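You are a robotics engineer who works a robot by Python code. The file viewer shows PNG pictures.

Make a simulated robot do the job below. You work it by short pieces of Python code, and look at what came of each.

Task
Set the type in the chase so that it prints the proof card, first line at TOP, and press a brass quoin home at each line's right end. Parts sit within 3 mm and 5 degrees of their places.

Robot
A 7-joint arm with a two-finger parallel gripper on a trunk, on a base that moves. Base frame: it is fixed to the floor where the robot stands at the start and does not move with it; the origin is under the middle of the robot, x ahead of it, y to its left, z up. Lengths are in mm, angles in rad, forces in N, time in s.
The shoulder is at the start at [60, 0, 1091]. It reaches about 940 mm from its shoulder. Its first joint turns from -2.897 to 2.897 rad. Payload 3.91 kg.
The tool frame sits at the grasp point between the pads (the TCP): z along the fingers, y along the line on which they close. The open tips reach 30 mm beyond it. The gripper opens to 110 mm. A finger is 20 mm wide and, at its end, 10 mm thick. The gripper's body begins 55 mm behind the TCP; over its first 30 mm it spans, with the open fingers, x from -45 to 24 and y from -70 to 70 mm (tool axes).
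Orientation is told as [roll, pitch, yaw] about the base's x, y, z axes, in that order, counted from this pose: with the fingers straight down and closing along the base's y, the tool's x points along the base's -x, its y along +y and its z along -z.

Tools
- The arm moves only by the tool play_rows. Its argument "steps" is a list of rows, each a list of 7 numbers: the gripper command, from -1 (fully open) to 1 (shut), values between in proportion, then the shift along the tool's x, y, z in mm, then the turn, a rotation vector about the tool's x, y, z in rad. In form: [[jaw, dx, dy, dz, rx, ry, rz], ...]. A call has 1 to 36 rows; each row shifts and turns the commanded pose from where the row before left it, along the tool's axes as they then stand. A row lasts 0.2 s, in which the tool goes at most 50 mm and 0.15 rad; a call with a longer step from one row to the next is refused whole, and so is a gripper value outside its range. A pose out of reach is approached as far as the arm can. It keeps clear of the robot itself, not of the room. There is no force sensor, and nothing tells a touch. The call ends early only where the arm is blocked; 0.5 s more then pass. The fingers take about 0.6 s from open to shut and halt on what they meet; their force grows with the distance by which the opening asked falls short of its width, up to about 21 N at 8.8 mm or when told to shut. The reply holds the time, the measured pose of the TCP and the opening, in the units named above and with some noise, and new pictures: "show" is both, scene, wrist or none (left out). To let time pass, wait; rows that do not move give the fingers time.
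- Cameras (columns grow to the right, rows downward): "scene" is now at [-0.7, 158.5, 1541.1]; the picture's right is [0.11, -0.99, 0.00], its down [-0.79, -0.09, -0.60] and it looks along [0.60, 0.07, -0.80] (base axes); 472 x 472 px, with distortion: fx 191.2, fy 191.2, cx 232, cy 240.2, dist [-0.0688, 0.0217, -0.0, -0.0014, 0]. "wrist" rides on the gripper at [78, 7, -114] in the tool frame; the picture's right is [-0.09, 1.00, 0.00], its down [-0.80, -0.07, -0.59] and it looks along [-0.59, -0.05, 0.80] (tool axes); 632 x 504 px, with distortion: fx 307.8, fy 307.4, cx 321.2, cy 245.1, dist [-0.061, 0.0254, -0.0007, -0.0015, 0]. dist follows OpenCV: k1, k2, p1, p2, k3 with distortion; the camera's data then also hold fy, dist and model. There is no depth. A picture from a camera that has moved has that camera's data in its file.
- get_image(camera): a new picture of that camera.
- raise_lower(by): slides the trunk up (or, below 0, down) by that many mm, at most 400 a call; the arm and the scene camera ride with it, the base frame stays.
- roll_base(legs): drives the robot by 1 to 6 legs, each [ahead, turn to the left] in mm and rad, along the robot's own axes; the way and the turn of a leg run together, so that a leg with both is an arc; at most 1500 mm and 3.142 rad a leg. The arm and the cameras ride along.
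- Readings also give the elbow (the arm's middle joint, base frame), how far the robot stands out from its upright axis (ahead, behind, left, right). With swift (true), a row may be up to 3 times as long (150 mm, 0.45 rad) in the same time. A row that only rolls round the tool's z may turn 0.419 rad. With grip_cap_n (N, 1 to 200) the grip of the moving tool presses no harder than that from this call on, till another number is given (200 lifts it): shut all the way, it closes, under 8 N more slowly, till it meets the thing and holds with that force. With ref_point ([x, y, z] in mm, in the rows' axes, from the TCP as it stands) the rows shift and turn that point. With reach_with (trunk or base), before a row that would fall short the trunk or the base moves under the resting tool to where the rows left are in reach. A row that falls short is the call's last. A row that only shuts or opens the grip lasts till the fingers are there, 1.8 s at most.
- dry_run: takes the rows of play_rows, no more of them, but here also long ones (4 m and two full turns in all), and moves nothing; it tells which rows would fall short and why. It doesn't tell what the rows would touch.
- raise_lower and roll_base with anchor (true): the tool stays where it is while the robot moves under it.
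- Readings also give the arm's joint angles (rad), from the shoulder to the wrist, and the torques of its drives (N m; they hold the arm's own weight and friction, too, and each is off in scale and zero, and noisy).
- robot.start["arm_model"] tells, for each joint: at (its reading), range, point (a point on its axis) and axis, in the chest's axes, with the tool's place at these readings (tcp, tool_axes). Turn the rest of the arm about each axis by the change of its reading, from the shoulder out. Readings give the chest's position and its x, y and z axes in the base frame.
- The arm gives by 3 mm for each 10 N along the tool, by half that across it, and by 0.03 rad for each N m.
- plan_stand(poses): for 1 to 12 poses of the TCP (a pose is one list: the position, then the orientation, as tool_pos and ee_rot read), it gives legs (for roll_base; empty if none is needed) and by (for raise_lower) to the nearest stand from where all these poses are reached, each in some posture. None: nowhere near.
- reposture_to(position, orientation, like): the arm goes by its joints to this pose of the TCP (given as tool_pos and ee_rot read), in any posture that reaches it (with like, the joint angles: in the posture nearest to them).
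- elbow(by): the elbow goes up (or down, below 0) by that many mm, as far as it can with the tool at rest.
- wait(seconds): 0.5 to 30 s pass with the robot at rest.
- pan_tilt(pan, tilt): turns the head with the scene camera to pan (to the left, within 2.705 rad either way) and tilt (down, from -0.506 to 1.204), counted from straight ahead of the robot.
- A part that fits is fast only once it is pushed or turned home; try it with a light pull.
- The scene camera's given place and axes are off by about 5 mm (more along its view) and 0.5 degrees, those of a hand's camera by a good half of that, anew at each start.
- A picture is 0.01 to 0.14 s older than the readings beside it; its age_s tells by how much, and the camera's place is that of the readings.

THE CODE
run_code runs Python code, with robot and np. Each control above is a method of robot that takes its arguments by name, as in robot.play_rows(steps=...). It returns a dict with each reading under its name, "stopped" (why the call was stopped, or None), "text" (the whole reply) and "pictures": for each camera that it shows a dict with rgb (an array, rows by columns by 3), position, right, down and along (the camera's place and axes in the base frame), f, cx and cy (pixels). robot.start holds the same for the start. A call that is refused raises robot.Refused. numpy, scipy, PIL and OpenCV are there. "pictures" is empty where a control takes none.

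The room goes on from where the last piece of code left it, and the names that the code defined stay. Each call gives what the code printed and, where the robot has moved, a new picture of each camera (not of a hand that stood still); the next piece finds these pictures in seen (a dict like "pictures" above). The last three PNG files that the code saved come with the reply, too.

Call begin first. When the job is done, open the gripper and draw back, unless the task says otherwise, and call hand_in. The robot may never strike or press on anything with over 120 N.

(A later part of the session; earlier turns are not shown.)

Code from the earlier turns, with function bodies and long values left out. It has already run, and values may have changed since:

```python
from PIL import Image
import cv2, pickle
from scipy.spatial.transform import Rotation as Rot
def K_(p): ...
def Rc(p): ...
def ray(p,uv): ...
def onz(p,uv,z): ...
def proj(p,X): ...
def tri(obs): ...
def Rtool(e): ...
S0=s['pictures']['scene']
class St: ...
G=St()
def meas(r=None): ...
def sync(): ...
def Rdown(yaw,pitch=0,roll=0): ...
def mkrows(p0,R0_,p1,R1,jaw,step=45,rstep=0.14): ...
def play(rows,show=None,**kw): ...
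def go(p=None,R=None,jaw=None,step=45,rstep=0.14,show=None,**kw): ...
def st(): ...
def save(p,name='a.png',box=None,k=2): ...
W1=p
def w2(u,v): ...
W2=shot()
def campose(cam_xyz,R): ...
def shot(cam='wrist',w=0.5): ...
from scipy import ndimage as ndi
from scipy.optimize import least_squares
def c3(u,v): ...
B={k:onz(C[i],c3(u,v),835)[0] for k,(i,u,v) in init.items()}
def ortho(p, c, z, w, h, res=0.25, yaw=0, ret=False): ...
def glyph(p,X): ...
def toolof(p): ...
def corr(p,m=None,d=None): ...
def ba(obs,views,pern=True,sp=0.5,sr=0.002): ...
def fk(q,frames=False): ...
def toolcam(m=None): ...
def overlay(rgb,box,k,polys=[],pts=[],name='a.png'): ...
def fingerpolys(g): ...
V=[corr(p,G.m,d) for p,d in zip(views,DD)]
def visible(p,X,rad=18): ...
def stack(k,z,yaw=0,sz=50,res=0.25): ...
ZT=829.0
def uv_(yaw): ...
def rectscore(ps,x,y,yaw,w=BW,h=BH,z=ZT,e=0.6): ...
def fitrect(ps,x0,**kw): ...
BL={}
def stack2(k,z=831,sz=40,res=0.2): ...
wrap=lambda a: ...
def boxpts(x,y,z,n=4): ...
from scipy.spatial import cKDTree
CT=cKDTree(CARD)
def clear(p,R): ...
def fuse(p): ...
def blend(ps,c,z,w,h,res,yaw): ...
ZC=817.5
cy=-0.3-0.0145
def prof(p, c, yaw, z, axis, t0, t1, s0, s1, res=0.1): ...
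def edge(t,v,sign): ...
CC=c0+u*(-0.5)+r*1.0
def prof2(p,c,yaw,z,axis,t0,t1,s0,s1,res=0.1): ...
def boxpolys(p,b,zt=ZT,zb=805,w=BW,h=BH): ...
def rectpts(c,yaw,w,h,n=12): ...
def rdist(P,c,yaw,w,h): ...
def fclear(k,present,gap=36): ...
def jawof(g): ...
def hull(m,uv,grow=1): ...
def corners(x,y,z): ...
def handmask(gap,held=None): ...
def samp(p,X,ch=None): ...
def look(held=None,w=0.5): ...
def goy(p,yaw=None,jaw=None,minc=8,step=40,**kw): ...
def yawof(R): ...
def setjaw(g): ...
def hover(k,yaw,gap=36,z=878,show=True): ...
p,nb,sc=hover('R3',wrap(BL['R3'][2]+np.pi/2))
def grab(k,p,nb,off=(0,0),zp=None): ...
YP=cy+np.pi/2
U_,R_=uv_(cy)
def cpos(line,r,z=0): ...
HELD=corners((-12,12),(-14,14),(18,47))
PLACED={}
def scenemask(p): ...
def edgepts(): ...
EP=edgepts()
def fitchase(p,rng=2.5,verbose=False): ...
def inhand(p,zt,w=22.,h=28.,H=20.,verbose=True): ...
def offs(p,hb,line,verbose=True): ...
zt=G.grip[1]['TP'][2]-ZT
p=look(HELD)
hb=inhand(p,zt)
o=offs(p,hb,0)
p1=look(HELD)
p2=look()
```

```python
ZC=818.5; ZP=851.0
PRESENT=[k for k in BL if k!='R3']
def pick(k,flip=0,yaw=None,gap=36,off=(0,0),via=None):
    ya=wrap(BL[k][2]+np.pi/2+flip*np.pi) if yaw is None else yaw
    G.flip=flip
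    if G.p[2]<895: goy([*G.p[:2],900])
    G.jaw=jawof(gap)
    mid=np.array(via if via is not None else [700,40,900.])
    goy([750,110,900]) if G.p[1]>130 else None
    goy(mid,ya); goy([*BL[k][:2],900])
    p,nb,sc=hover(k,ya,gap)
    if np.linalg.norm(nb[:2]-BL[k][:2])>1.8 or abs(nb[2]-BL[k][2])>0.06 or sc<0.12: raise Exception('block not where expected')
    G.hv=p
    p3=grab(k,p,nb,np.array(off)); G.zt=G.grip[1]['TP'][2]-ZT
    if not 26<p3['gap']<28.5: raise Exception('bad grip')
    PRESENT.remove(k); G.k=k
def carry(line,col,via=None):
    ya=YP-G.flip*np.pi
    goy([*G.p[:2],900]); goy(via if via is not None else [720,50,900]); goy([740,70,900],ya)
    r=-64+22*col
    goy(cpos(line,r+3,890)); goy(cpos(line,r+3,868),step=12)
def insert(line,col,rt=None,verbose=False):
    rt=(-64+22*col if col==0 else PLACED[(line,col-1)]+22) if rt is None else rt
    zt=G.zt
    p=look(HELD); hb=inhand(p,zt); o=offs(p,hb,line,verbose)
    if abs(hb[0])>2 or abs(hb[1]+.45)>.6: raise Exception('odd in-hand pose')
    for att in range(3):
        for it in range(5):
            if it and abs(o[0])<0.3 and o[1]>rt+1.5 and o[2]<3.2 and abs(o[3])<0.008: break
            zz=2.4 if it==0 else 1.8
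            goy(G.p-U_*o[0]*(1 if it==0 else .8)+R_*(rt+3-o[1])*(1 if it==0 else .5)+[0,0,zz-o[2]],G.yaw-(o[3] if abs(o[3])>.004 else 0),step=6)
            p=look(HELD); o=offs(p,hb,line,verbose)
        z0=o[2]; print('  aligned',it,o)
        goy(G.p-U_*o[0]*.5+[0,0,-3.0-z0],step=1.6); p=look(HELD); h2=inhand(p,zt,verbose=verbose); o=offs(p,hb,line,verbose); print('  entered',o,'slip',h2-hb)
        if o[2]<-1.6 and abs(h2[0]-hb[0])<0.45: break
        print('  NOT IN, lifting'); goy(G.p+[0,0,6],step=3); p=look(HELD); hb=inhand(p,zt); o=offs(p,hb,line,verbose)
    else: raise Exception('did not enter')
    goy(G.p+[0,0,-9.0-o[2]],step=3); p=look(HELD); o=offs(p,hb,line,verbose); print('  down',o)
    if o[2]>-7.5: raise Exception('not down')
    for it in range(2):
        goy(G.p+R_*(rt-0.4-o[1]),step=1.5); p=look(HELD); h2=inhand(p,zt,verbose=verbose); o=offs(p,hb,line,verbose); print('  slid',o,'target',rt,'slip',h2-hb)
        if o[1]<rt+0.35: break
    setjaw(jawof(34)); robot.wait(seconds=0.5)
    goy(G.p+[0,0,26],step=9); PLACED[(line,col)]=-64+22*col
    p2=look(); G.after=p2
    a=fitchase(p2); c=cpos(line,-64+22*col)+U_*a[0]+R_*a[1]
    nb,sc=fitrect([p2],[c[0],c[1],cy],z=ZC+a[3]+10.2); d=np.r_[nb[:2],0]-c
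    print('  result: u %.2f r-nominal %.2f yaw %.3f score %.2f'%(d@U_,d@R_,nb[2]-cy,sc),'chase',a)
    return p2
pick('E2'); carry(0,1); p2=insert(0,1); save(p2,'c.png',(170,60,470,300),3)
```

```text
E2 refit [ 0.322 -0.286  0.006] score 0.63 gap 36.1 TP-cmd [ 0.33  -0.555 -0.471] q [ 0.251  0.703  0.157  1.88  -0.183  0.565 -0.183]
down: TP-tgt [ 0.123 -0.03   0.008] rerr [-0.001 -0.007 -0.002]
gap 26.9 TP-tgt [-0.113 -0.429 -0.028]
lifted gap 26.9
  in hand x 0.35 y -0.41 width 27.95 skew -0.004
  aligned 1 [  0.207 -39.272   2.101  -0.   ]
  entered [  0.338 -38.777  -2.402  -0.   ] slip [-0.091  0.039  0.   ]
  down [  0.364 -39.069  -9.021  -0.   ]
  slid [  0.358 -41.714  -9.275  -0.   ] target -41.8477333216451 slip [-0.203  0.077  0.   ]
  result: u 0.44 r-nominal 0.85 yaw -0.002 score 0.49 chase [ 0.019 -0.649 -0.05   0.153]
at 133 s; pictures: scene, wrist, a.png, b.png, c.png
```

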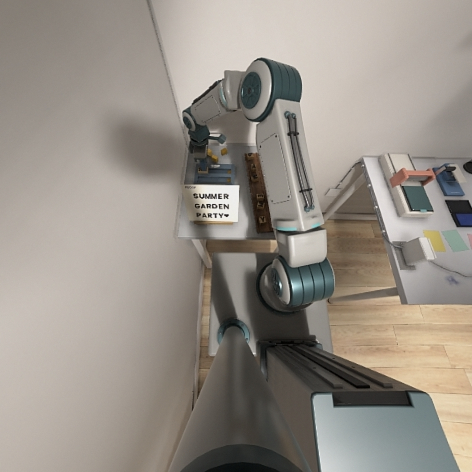

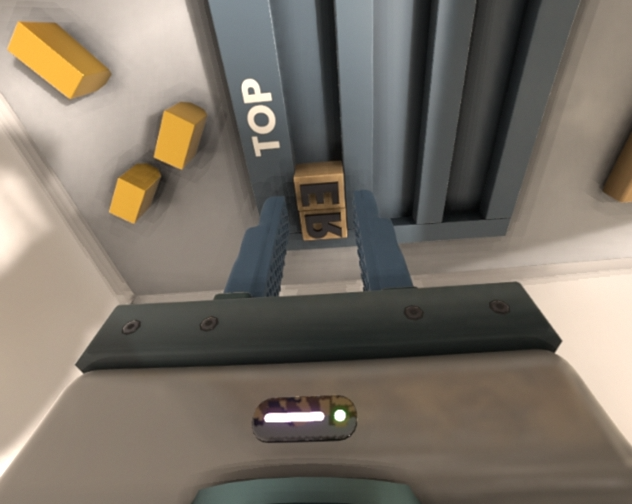

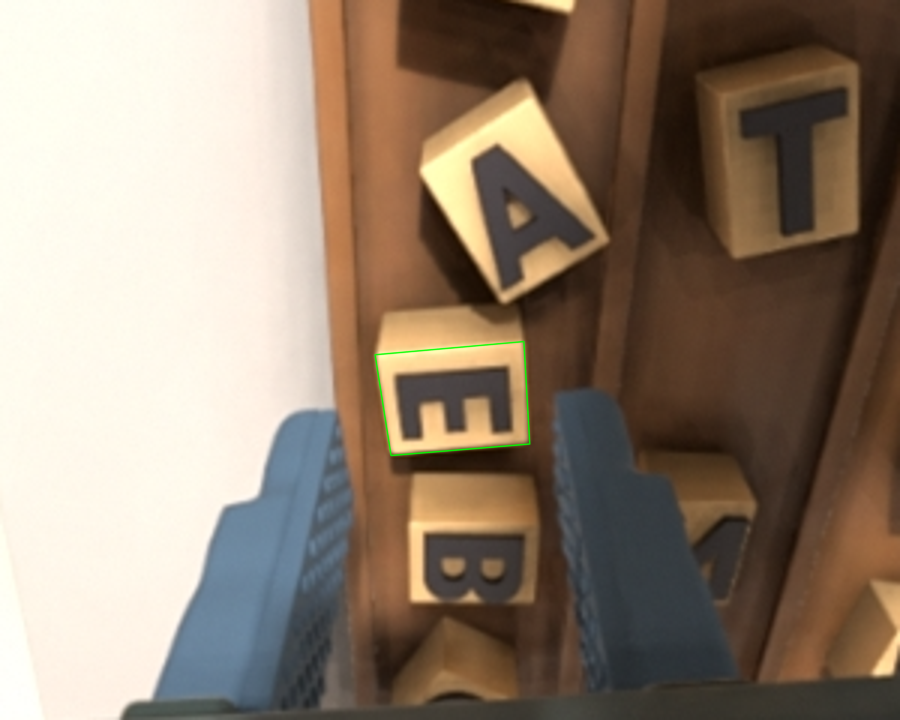

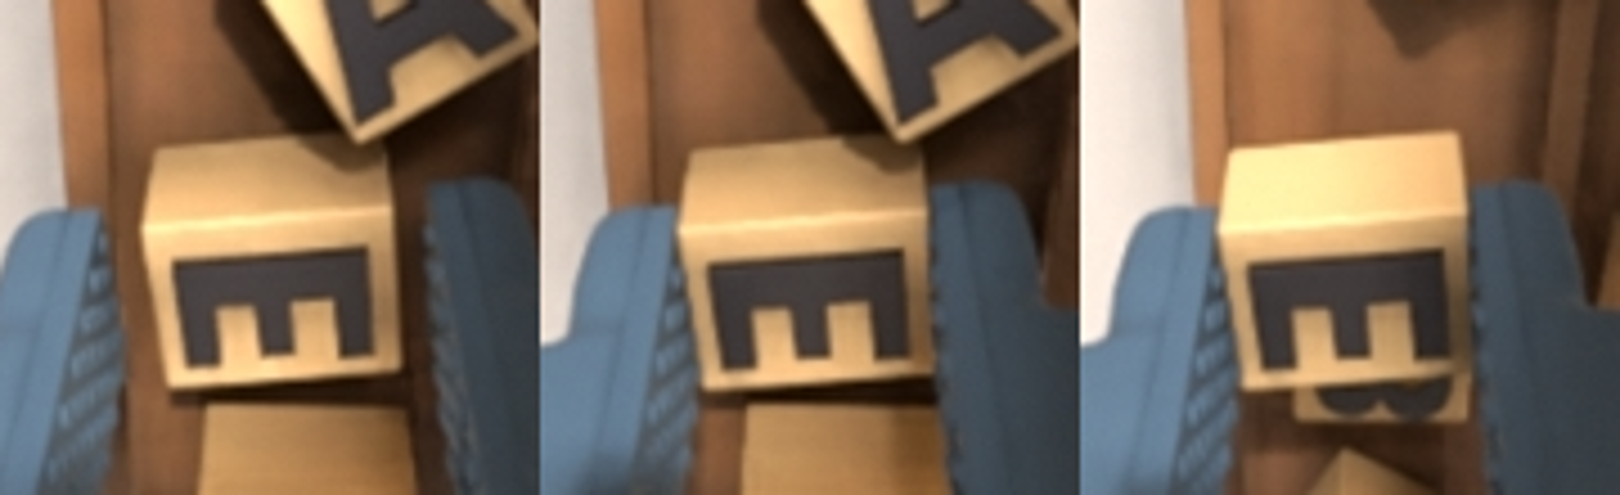

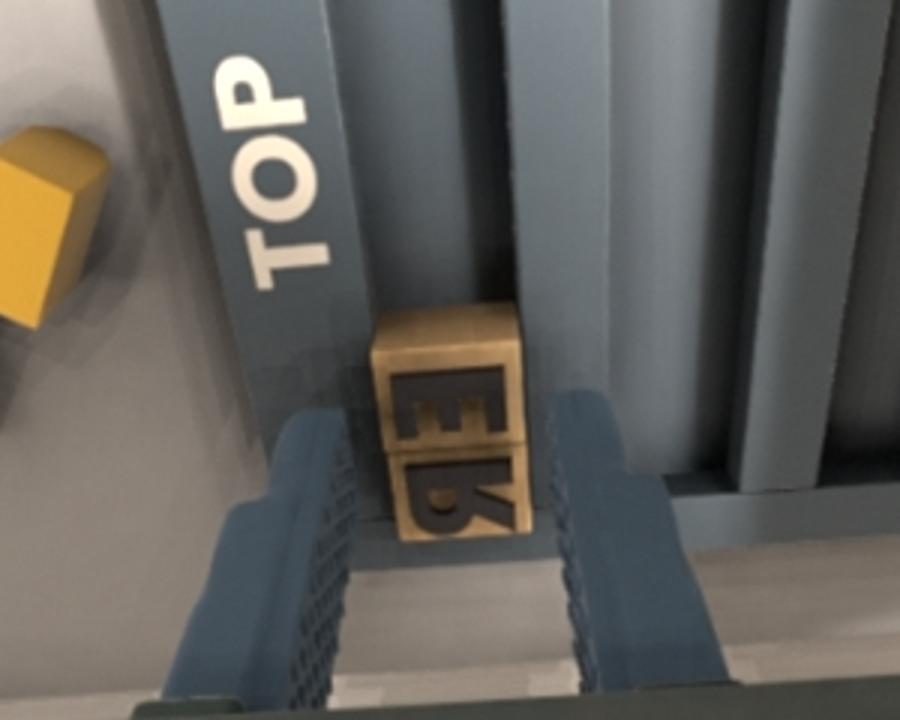

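```python
pick('M2'); carry(0,2); p2=insert(0,2); save(p2,'a.png',(170,60,470,300),3)
goy([*G.p[:2],900]); goy([750,110,920]); goy([660,60,960],2.2)
q1=look(); goy([640,80,1010],1.9); q2=look()
def cardov(q):
    cc=np.array([[535.6,212,829.6],[599.5,403.6,822.8],[655.6,384.7,985],[586.9,193.5,990.3]])
    L=[proj(q,np.linspace(cc[i],cc[(i+1)%4],20)) for i in range(4)]
    return overlay(q['rgb'],(0,0,632,330),1.4,[],np.vstack(L).clip(-100,1000),name=None)
save(np.vstack([cardov(q1),cardov(q2)]),'b.png',k=1)
```

```text
M2 refit [-0.792  0.784  0.015] score 0.3 gap 36.0 TP-cmd [0.932 0.224 0.093] q [ 0.026  0.703  0.178  1.878 -0.215  0.572 -0.072]
down: TP-tgt [-0.522  0.528 -0.442] rerr [-0.002 -0.005  0.001]
gap 27.0 TP-tgt [-0.494  0.595 -0.546]
lifted gap 27.0
  in hand x 0.11 y -0.32 width 27.78 skew 0.002
  aligned 1 [  0.136 -16.485   2.787   0.004]
  entered [  0.296 -16.892  -2.741   0.004] slip [-0.082  0.062  0.   ]
  down [  0.302 -16.532  -9.052   0.004]
  slid [  0.334 -19.502  -8.969   0.003] target -20 slip [-0.214 -0.016  0.   ]
  slid [  0.334 -19.502  -8.97    0.003] target -20 slip [-0.202  0.026  0.   ]
  result: u 0.33 r-nominal 1.15 yaw -0.007 score 0.43 chase [ 0.093 -0.118  0.025 -0.202]
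at 166 s; pictures: scene, wrist, a.png, b.png
```

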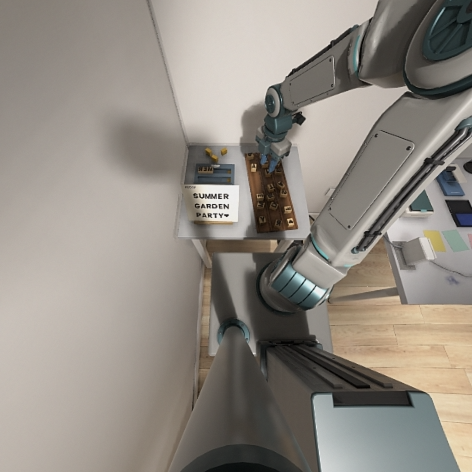

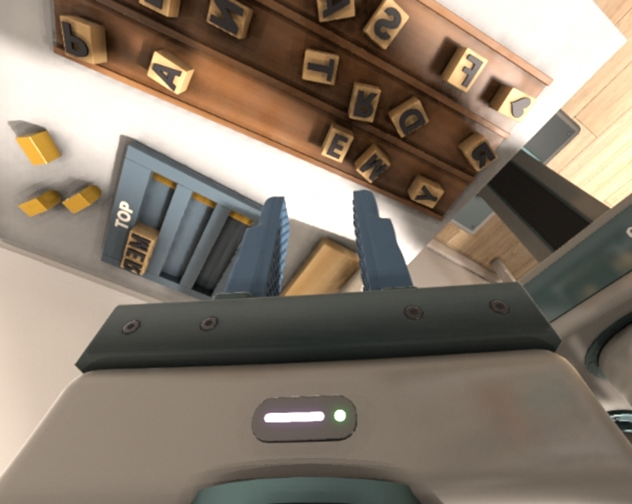

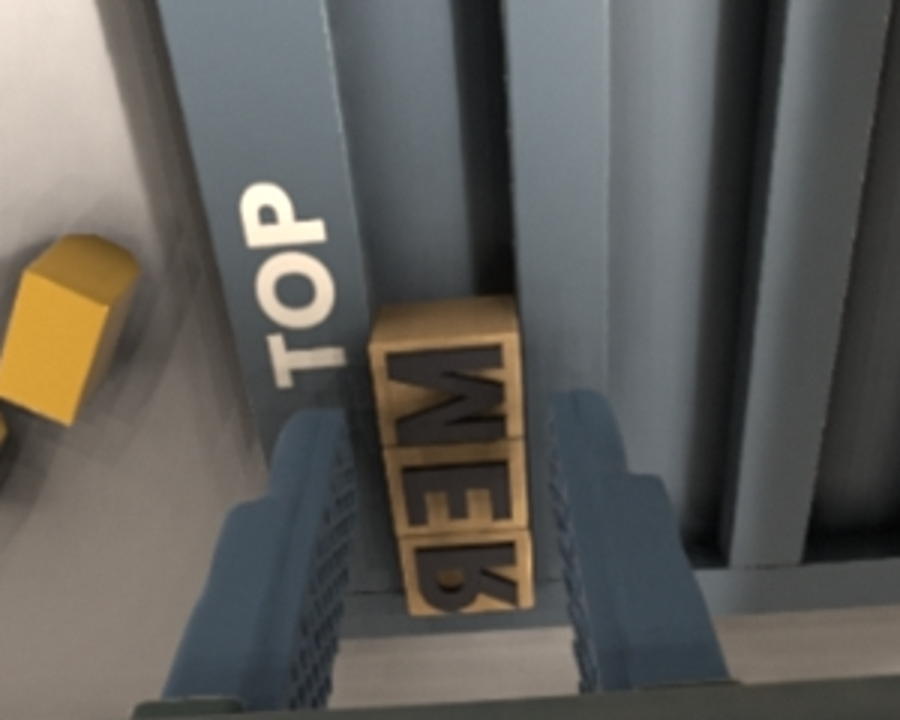

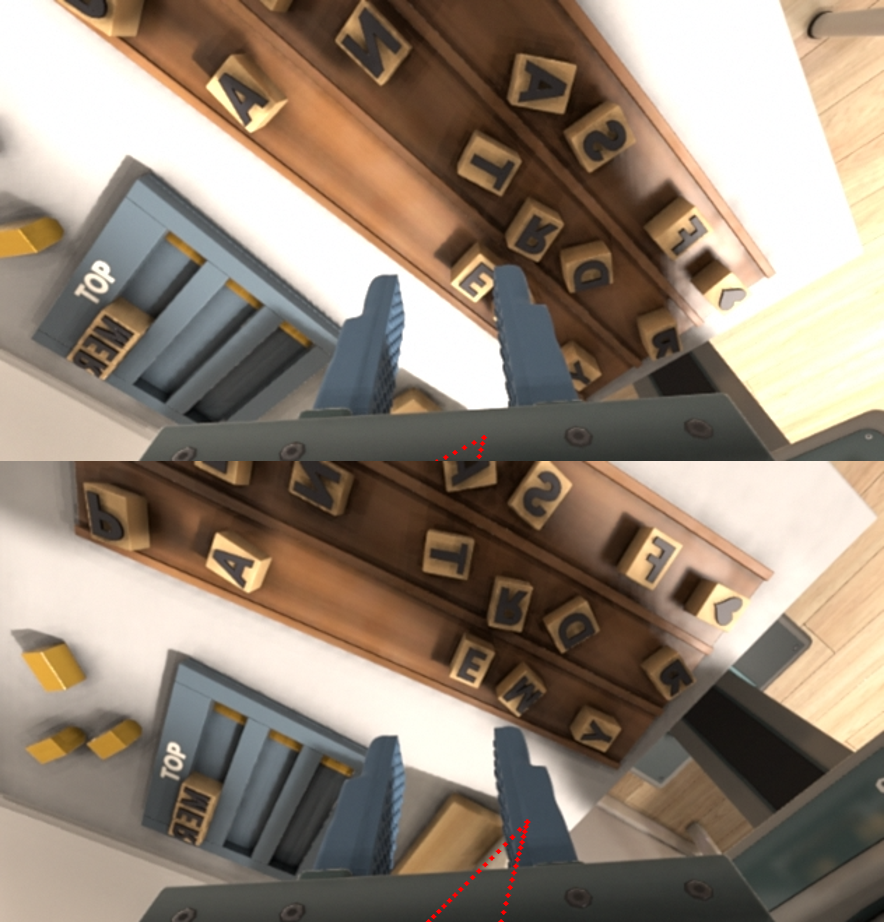

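```python
print('tr',tri([(corr(W1),w2(860,499)),(corr(W2),w2(732,22))]))
print('tl',tri([(corr(W1),w2(1260,476)),(S0,sc(228,280))]) if callable(sc) else '')
print('br',tri([(corr(W1),w2(800,311)),(V[0],c3(1366,255)),(V[3+10],(1208-632,1005-900))]))
for k,ya in (('M1',2.657),('E1',2.975),('Y',1.42)):
    R=Rdown(ya)
    for z in(851,878,900):
        P=np.r_[BL[k][:2],z]
        print(k,z,[round(CT.query(P+H@R.T)[0].min()) for H in (boxpts((-45,24),(-70,70),(-85,-55)),boxpts((-50,50),(-70,70),(-150,-85)),boxpts((-55,55),(-55,55),(-260,-150)))])
goy([640,20,1010],1.0)
r=robot.pan_tilt(pan=-0.35,tilt=0.85); save(r['pictures']['scene'],'a.png',(140,120,340,320),5)
```

```text
tr (array([593.256, 198.752, 974.581]), [0.48587303917198016, 0.7096074348008844])
tl 
br (array([535.883, 217.569, 815.988]), [0.5893291127437642, 1.1890481896597231, 1.2389822583695005])
M1 851 [14, 12, 35]
M1 878 [13, 14, 50]
M1 900 [12, 18, 68]
E1 851 [36, 26, 42]
E1 878 [30, 26, 55]
E1 900 [26, 26, 72]
Y 851 [44, 37, 33]
Y 878 [42, 36, 49]
Y 900 [41, 36, 67]
at 169 s; pictures: scene, wrist, a.png
```

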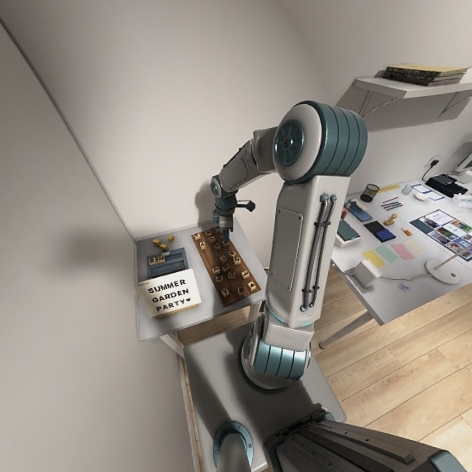

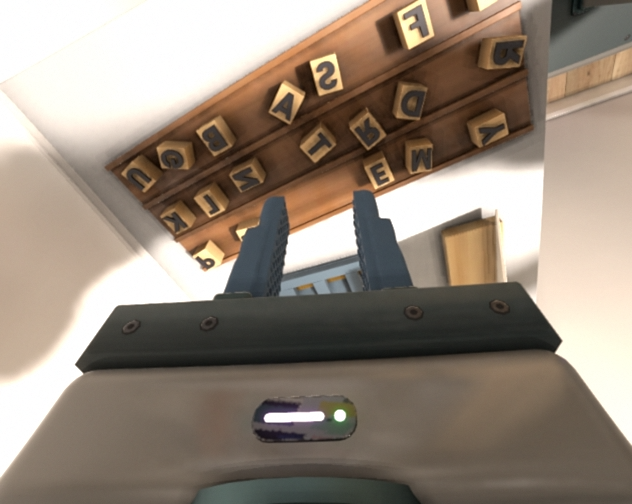

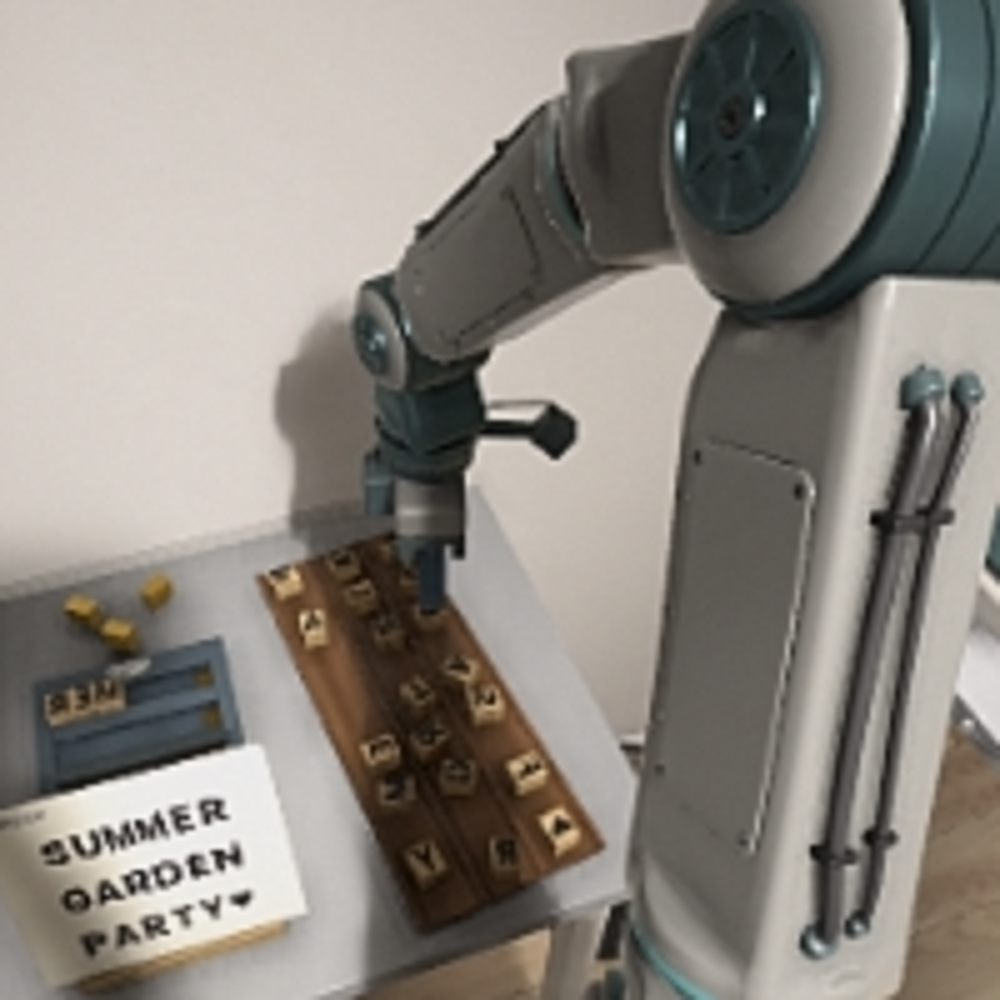

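```python
cc=np.array([[535.9,217.6,816],[599.5,407,816],[593.3,198.8,975],[657,388,975]])
CARD=np.array([cc[0]*(1-a)*(1-b)+cc[1]*a*(1-b)+cc[2]*(1-a)*b+cc[3]*a*b for a in np.linspace(0,1,25) for b in np.linspace(0,1.03,20)]);CT=cKDTree(CARD)
robot.pan_tilt(pan=0.0,tilt=0.95)
goy([680,30,900])
pick('M1'); carry(0,3); p2=insert(0,3); save(p2,'c.png',(170,60,470,300),3)
```

```text
M1 refit [ 0.353 -0.172  0.001] score 0.36 gap 36.1 TP-cmd [-1.04  -0.948  0.358] q [ 0.564  0.644  0.77   2.36  -1.018  0.511 -1.892]
down: TP-tgt [-0.189 -0.134  0.598] rerr [ 0.003 -0.    -0.002]
gap 27.0 TP-tgt [-0.125 -0.139  0.598]
lifted gap 27.0
  in hand x -0.10 y -0.28 width 27.86 skew -0.004
  aligned 1 [0.068 5.041 2.121 0.003]
  entered [ 0.283  4.736 -2.278  0.003] slip [0.009 0.102 0.   ]
  down [-0.525  4.652 -9.61   0.003]
  slid [-0.492  2.457 -9.614  0.003] target 2 slip [-0.297  0.042  0.   ]
  slid [-0.409  2.197 -9.682  0.003] target 2 slip [-0.289  0.094  0.   ]
  result: u -0.04 r-nominal 0.83 yaw -0.003 score 0.49 chase [-0.223  0.23  -0.029  0.129]
at 198 s; pictures: scene, wrist, a.png, b.png, c.png
```

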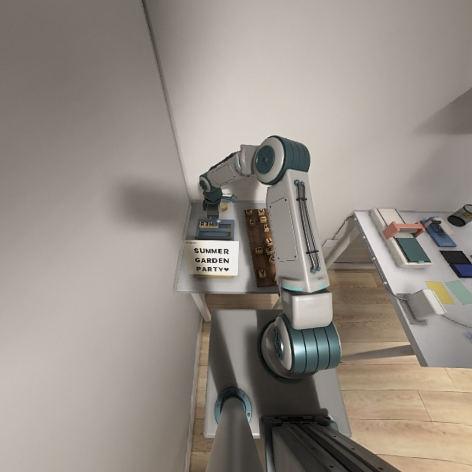

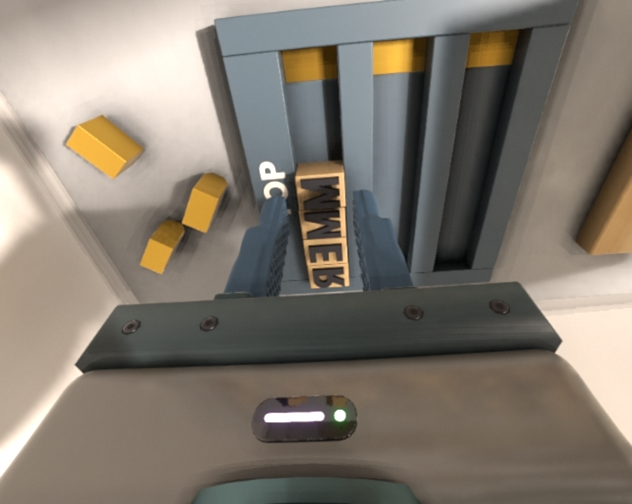

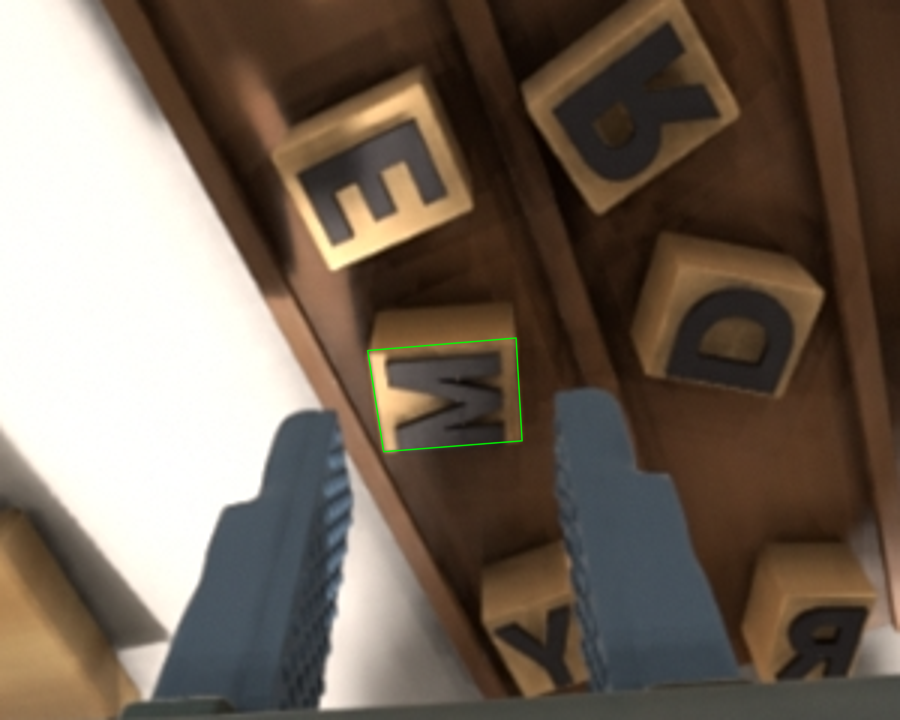

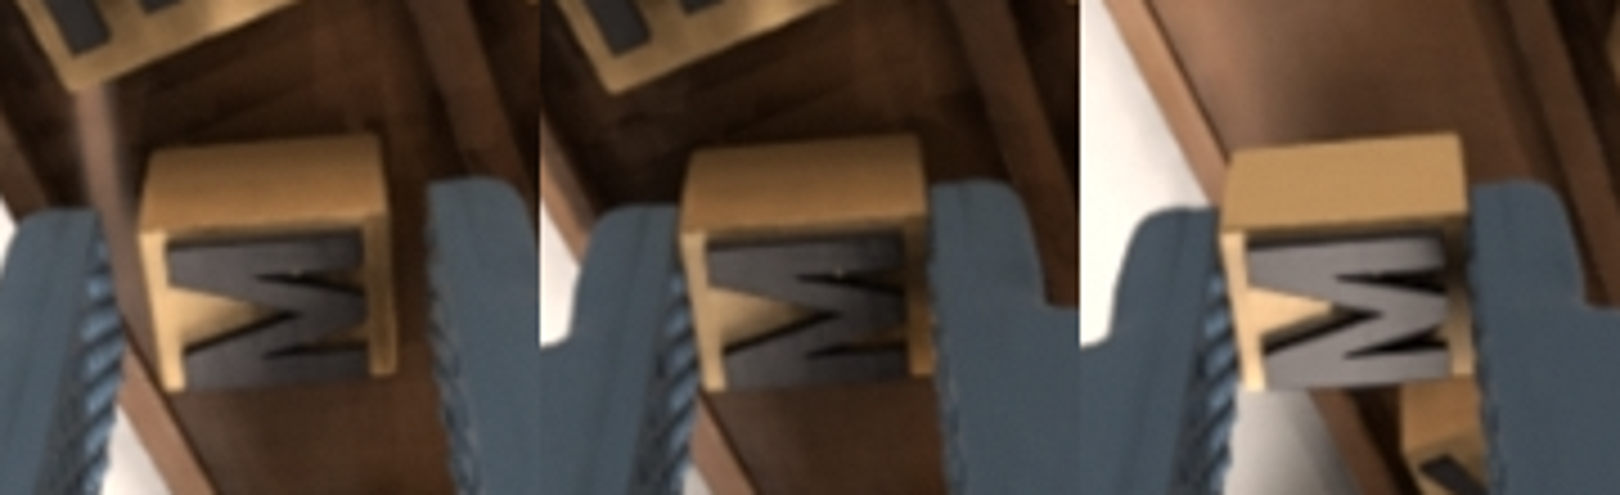

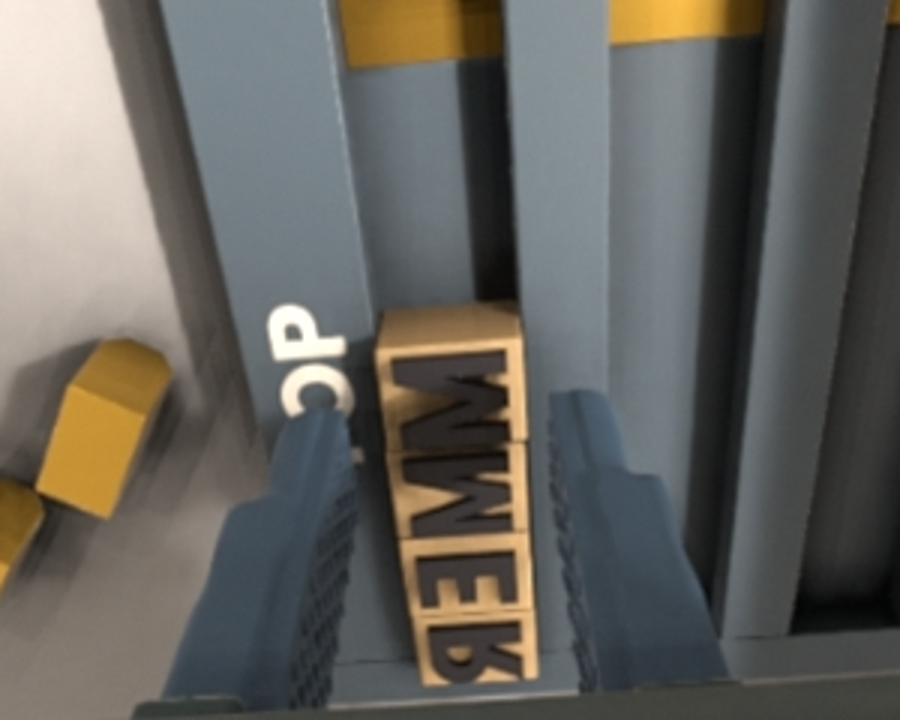

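```python
def topshift(p,q):
    a=p['rgb'][203:238,298:343].astype(np.float32)[...,0]; b=q['rgb'][197:244,292:349].astype(np.float32)[...,0]
    a=cv2.resize(a,None,fx=4,fy=4,interpolation=cv2.INTER_CUBIC);b=cv2.resize(b,None,fx=4,fy=4,interpolation=cv2.INTER_CUBIC)
    m=cv2.matchTemplate(b,a,cv2.TM_CCOEFF_NORMED);i=np.unravel_index(m.argmax(),m.shape)
    return np.array([i[1]/4-6,i[0]/4-6,m.max()])
def insert(line,col,hb=None,verbose=False):
    rt=-64+22*col; zt=G.zt
    p=look(HELD); p0=p
    if hb is None: hb=inhand(p,zt)
    o=offs(p,hb,line,verbose)
    if abs(hb[0])>2 or abs(hb[1]+.4)>.6: raise Exception('odd in-hand pose')
    for att in range(3):
        for it in range(6):
            if it and abs(o[0])<0.3 and o[1]>rt+1.7 and o[2]<3.2 and abs(o[3])<0.008: break
            zz=2.4 if it==0 else 1.8
            goy(G.p-U_*o[0]*(1 if it==0 else .8)+R_*(rt+3.2-o[1])*(1 if it==0 else .5)+[0,0,zz-o[2]],G.yaw-(o[3] if abs(o[3])>.004 else 0),step=6)
            p=look(HELD); o=offs(p,hb,line,verbose)
        z0=o[2]; print('  aligned',it,o)
        goy(G.p-U_*o[0]*.5+[0,0,-3.0-z0],step=1.6); p=look(HELD); sl=topshift(p0,p); o=offs(p,hb,line,verbose); print('  entered',o,'slip px',sl)
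        if np.abs(sl[:2]).max()>1.01: raise Exception('slipped')
        if o[2]<-1.6: break
        print('  NOT IN, lifting'); goy(G.p+[0,0,6],step=3); p=look(HELD); o=offs(p,hb,line,verbose)
    else: raise Exception('did not enter')
    goy(G.p+[0,0,-8.8-o[2]],step=3); p=look(HELD); o=offs(p,hb,line,verbose); sl=topshift(p0,p); print('  down',o,sl)
    if o[2]>-7.3 or np.abs(sl[:2]).max()>1.3: raise Exception('not down')
    for it in range(2):
        goy(G.p+R_*(rt-0.5-o[1]),step=1.5); p=look(HELD); o=offs(p,hb,line,verbose); print('  slid',o,'target',rt,topshift(p0,p))
        if o[1]<rt+0.35: break
    setjaw(jawof(34)); robot.wait(seconds=0.5)
    goy(G.p+[0,0,26],step=9); PLACED[(line,col)]=rt
    p2=look(); G.after=p2
    a=fitchase(p2); c=cpos(line,rt)+U_*a[0]+R_*a[1]
    nb,sc=fitrect([p2],[c[0],c[1],cy],z=ZC+a[3]+10.2); d=np.r_[nb[:2],0]-c
    print('  result: u %.2f r-nominal %.2f yaw %.3f score %.2f'%(d@U_,d@R_,nb[2]-cy,sc),'chase',a)
    return p2
pick('U',flip=1)
goy([*G.p[:2],900]); goy([740,50,900]); goy([750,80,900],YP-np.pi); goy(cpos(1,45,890))
p=look(HELD); hb=inhand(p,G.zt); o=offs(p,hb,1); st()
```

```text
U refit [ 0.657 -0.524  0.013] score 0.37 gap 35.9 TP-cmd [-0.856 -1.195  1.632] q [ 0.225  0.97   0.246  1.309 -0.26   0.89  -0.22 ]
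down: TP-tgt [ 0.436 -1.277  1.528] rerr [ 0.    -0.003  0.001]
gap 26.9 TP-tgt [ 0.36  -1.199  1.012]
lifted gap 26.9
  in hand x 0.51 y -0.39 width 27.75 skew -0.017
  chase fit du,dr,yaw*100,dz [ 0.208  1.059  0.252 -0.535] n 58 ends 4 mad 0.09
  block u -0.17 r 46.30 bottom-rim 29.31 dyaw -0.0007 tilt u,r 0.0006 -0.0005 TP-cmd [-0.359 -2.925  0.282]
t 215.5 pos [755.8 210.4 890. ] err [ 0.809 -3.57   0.   ] rot [-0.001, 0.001, -1.884] rerr [0.001 0.001 0.001] gap 26.9 
  q [-0.552, 0.737, -0.236, 1.77, 0.258, 0.665, 1.766] tq [0.82, -19.82, -1.42, -6.27, 0.07, -0.12, 0.03] elb [508.0, 230.8, 1348.6]
at 215 s; pictures: scene, wrist, a.png, b.png
```

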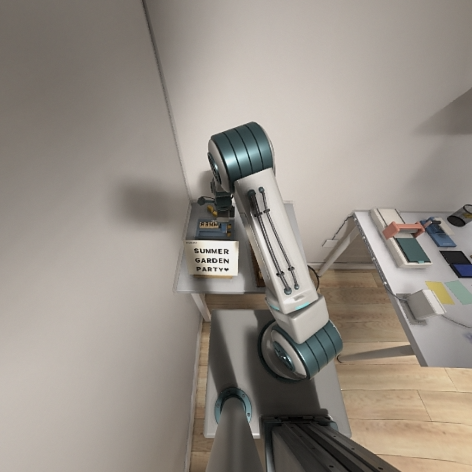

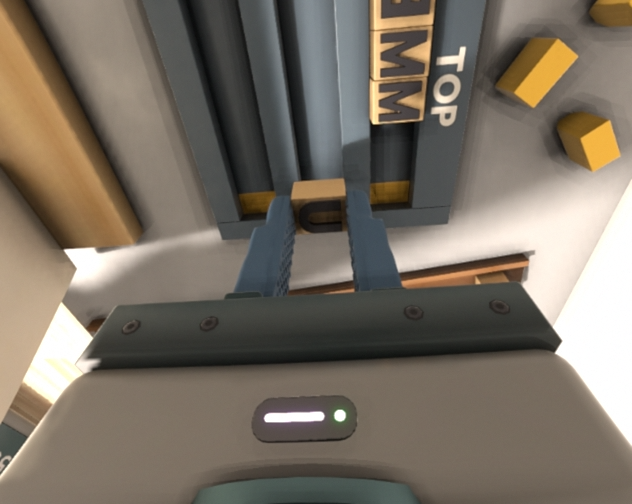

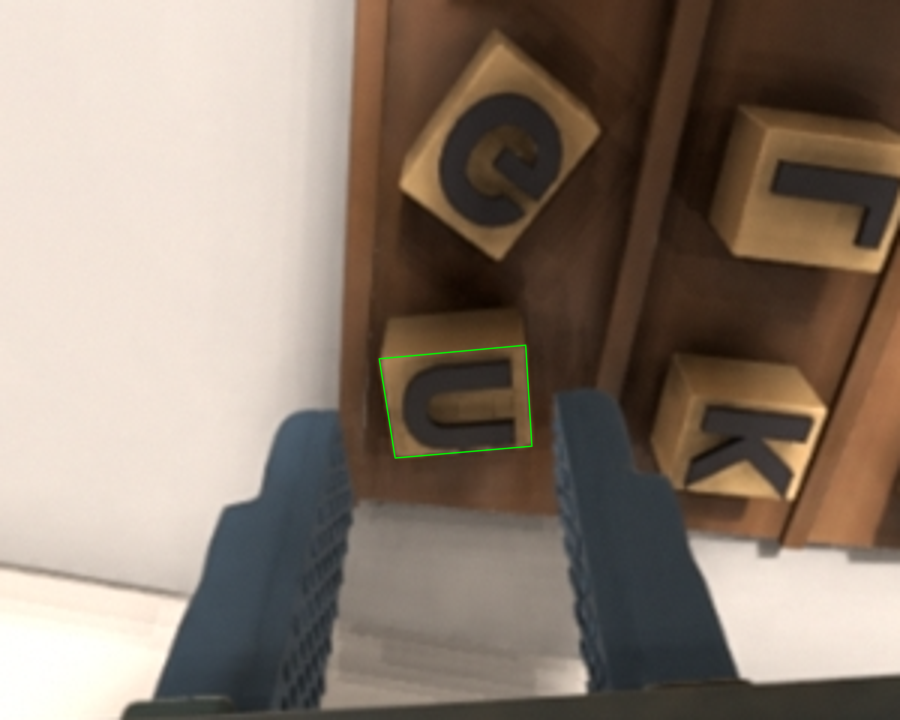

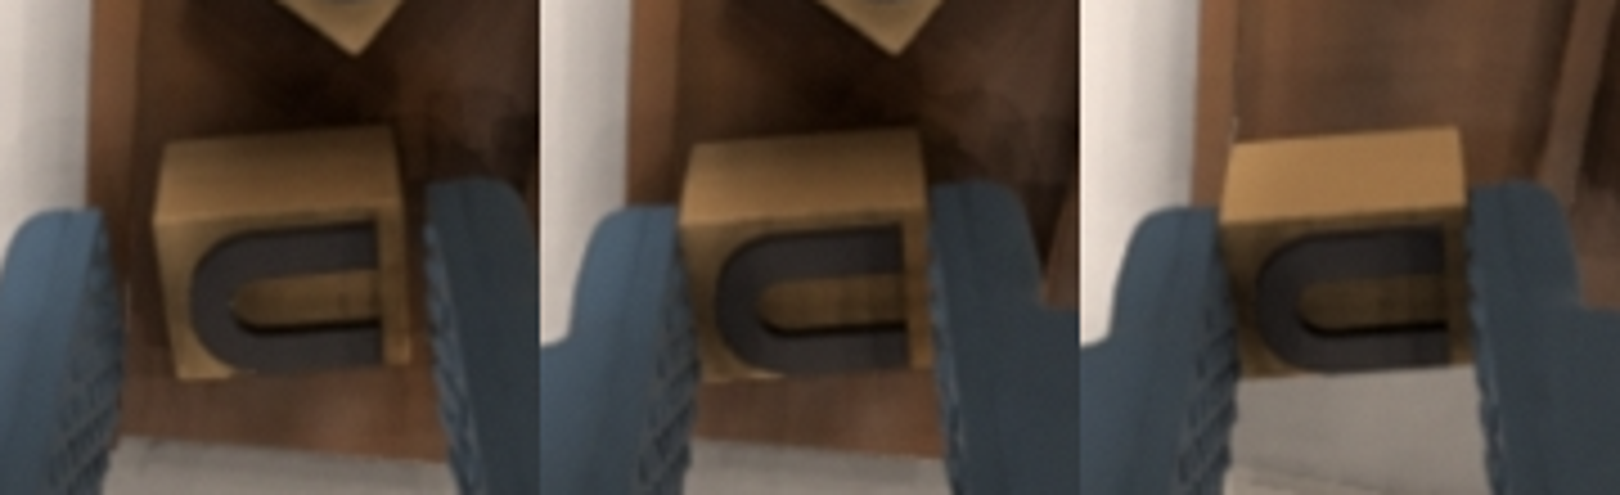

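```python
goy(cpos(0,30,885)); goy(cpos(0,29,868),step=10)
p2=insert(0,4,hb); save(p2,'a.png',(170,60,470,300),3)
# S comparison: block S mirrored back, both ways
oo=[ortho(p,BL['S'],831,30,34,0.08,BL['S'][2]).astype(float) for p in V if visible(p,B['S'],13)]
o=np.clip(np.mean([o/o[100:-100,100:-100].mean()*90 for o in oo],0),0,255).astype(np.uint8)[:,::-1]
cs=np.array(Image.fromarray(W1['rgb']).crop((540,195,580,225)).rotate(180).resize((567,425),Image.BICUBIC))
save(np.hstack([o,o[::-1,::-1],cs]),'b.png',k=1)
```

```text
aligned 3 [-0.294 27.23   1.747  0.002]
  entered [-0.04  26.68  -2.403  0.002] slip px [ 0.   -0.25  0.88]
  down [ 0.118 26.362 -8.73   0.002] [ 0.    -0.25   0.855]
  slid [ 0.293 23.656 -8.64   0.002] target 24 [ 0.    -0.25   0.842]
  result: u 0.22 r-nominal 0.80 yaw -0.001 score 0.57 chase [-0.156  0.289  0.004 -0.524]
at 227 s; pictures: scene, wrist, a.png, b.png
```

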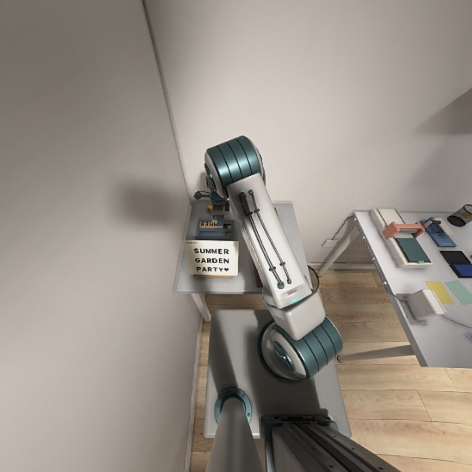

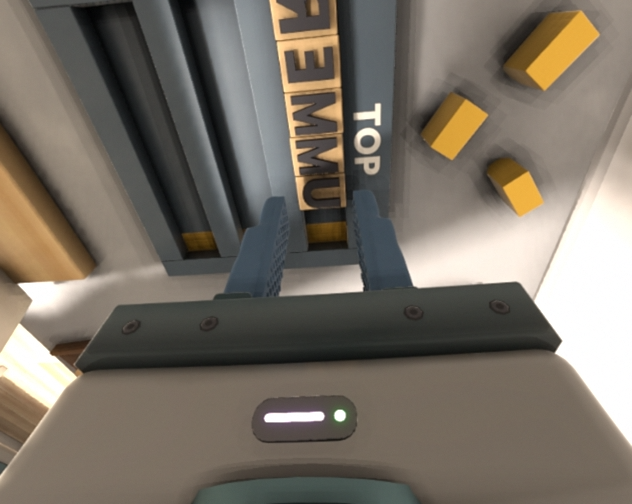

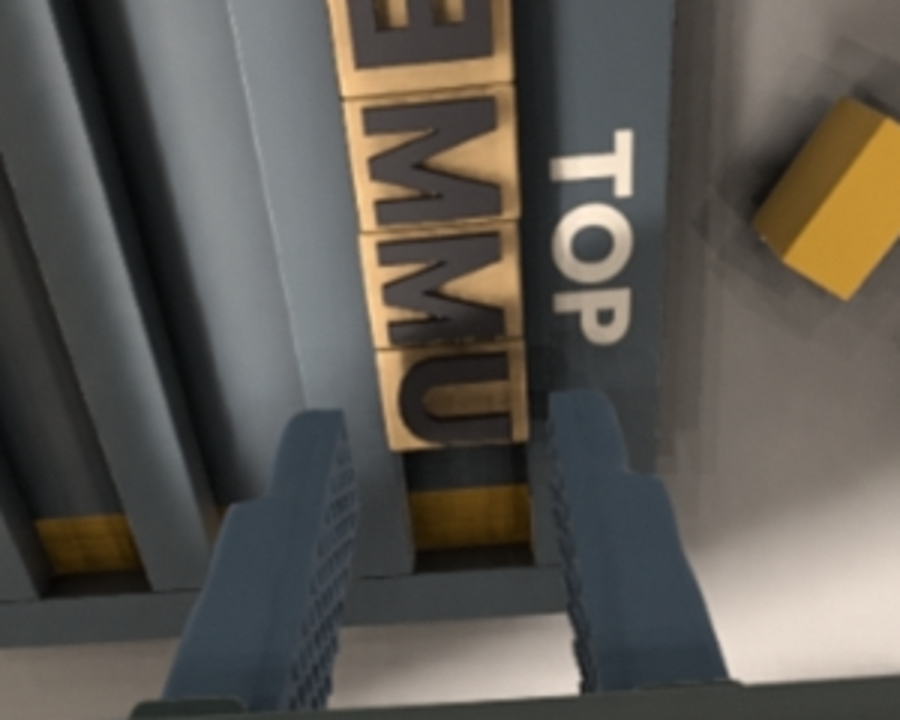

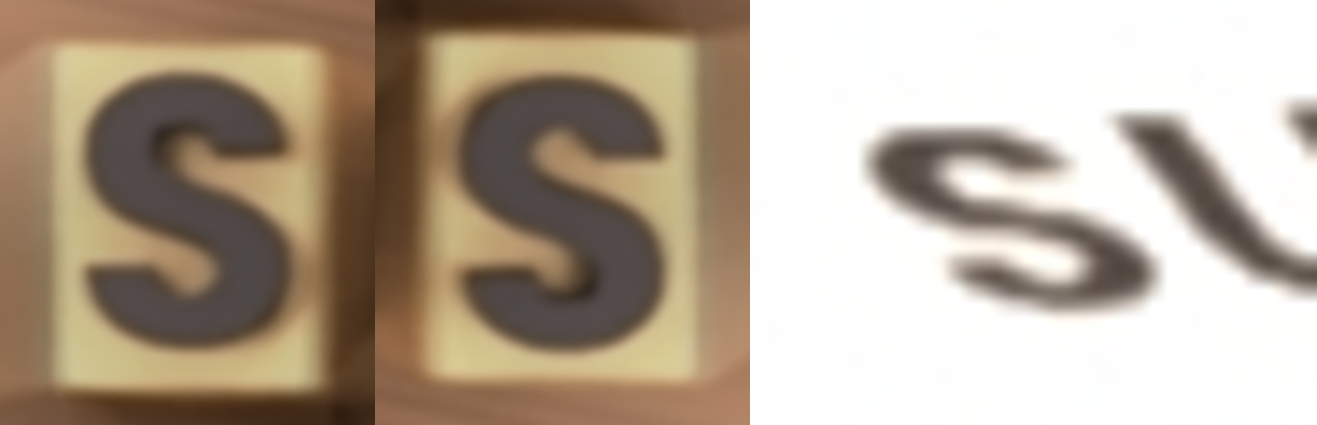

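```python
pick('S'); hvS=G.hv; carry(0,5); p2=insert(0,5); a=p2['rgb'][40:300,170:470]
pick('N'); carry(1,0); p2=insert(1,0); b=p2['rgb'][40:300,170:470]
save(np.hstack([a,b]),'c.png',k=2.5)
```

```text
S refit [-1.22  -0.294  0.001] score 0.64 gap 36.1 TP-cmd [-2.239 -0.504 -0.182] q [ 0.272  0.579  0.129  2.159 -0.166  0.408  0.089]
down: TP-tgt [-0.639 -0.244 -1.018] rerr [ 0.002 -0.003 -0.   ]
gap 27.2 TP-tgt [-0.576 -0.243 -1.12 ]
lifted gap 27.2
  in hand x 0.24 y -0.38 width 27.65 skew 0.011
  aligned 5 [-0.436 49.14   2.054 -0.001]
  entered [ 0.422 48.694 -4.252 -0.001] slip px [ 0.    -0.75   0.813]
  down [ 0.484 48.349 -8.223 -0.001] [ 0.   -0.25  0.8 ]
  slid [ 0.48  46.685 -8.207 -0.001] target 46 [0.    0.25  0.817]
  slid [ 0.48  46.289 -8.238 -0.001] target 46 [0.    0.25  0.817]
  result: u 0.42 r-nominal 1.06 yaw -0.001 score 0.57 chase [ 0.383 -0.359  0.015 -0.5  ]
N refit [-0.7   -3.456 -0.006] score 0.31 gap 36.3 TP-cmd [-2.477 -0.747  0.152] q [ 0.405  0.812  0.531  1.784 -0.597  0.707 -1.187]
Traceback (most recent call last):
  File "code39", line 3, in <module>
    pick('N'); carry(1,0); p2=insert(1,0); b=p2['rgb'][40:300,170:470]
    ~~~~^^^^^
  File "code33", line 13, in pick
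    if np.linalg.norm(nb[:2]-BL[k][:2])>1.8 or abs(nb[2]-BL[k][2])>0.06 or sc<0.12: raise Exception('block not where expected')
                                                                                    ^^^^^^^^^^^^^^^^^^^^^^^^^^^^^^^^^^^^^^^^^^^
Exception: block not where expected
at 264 s; pictures: scene, wrist, b.png, a.png
```

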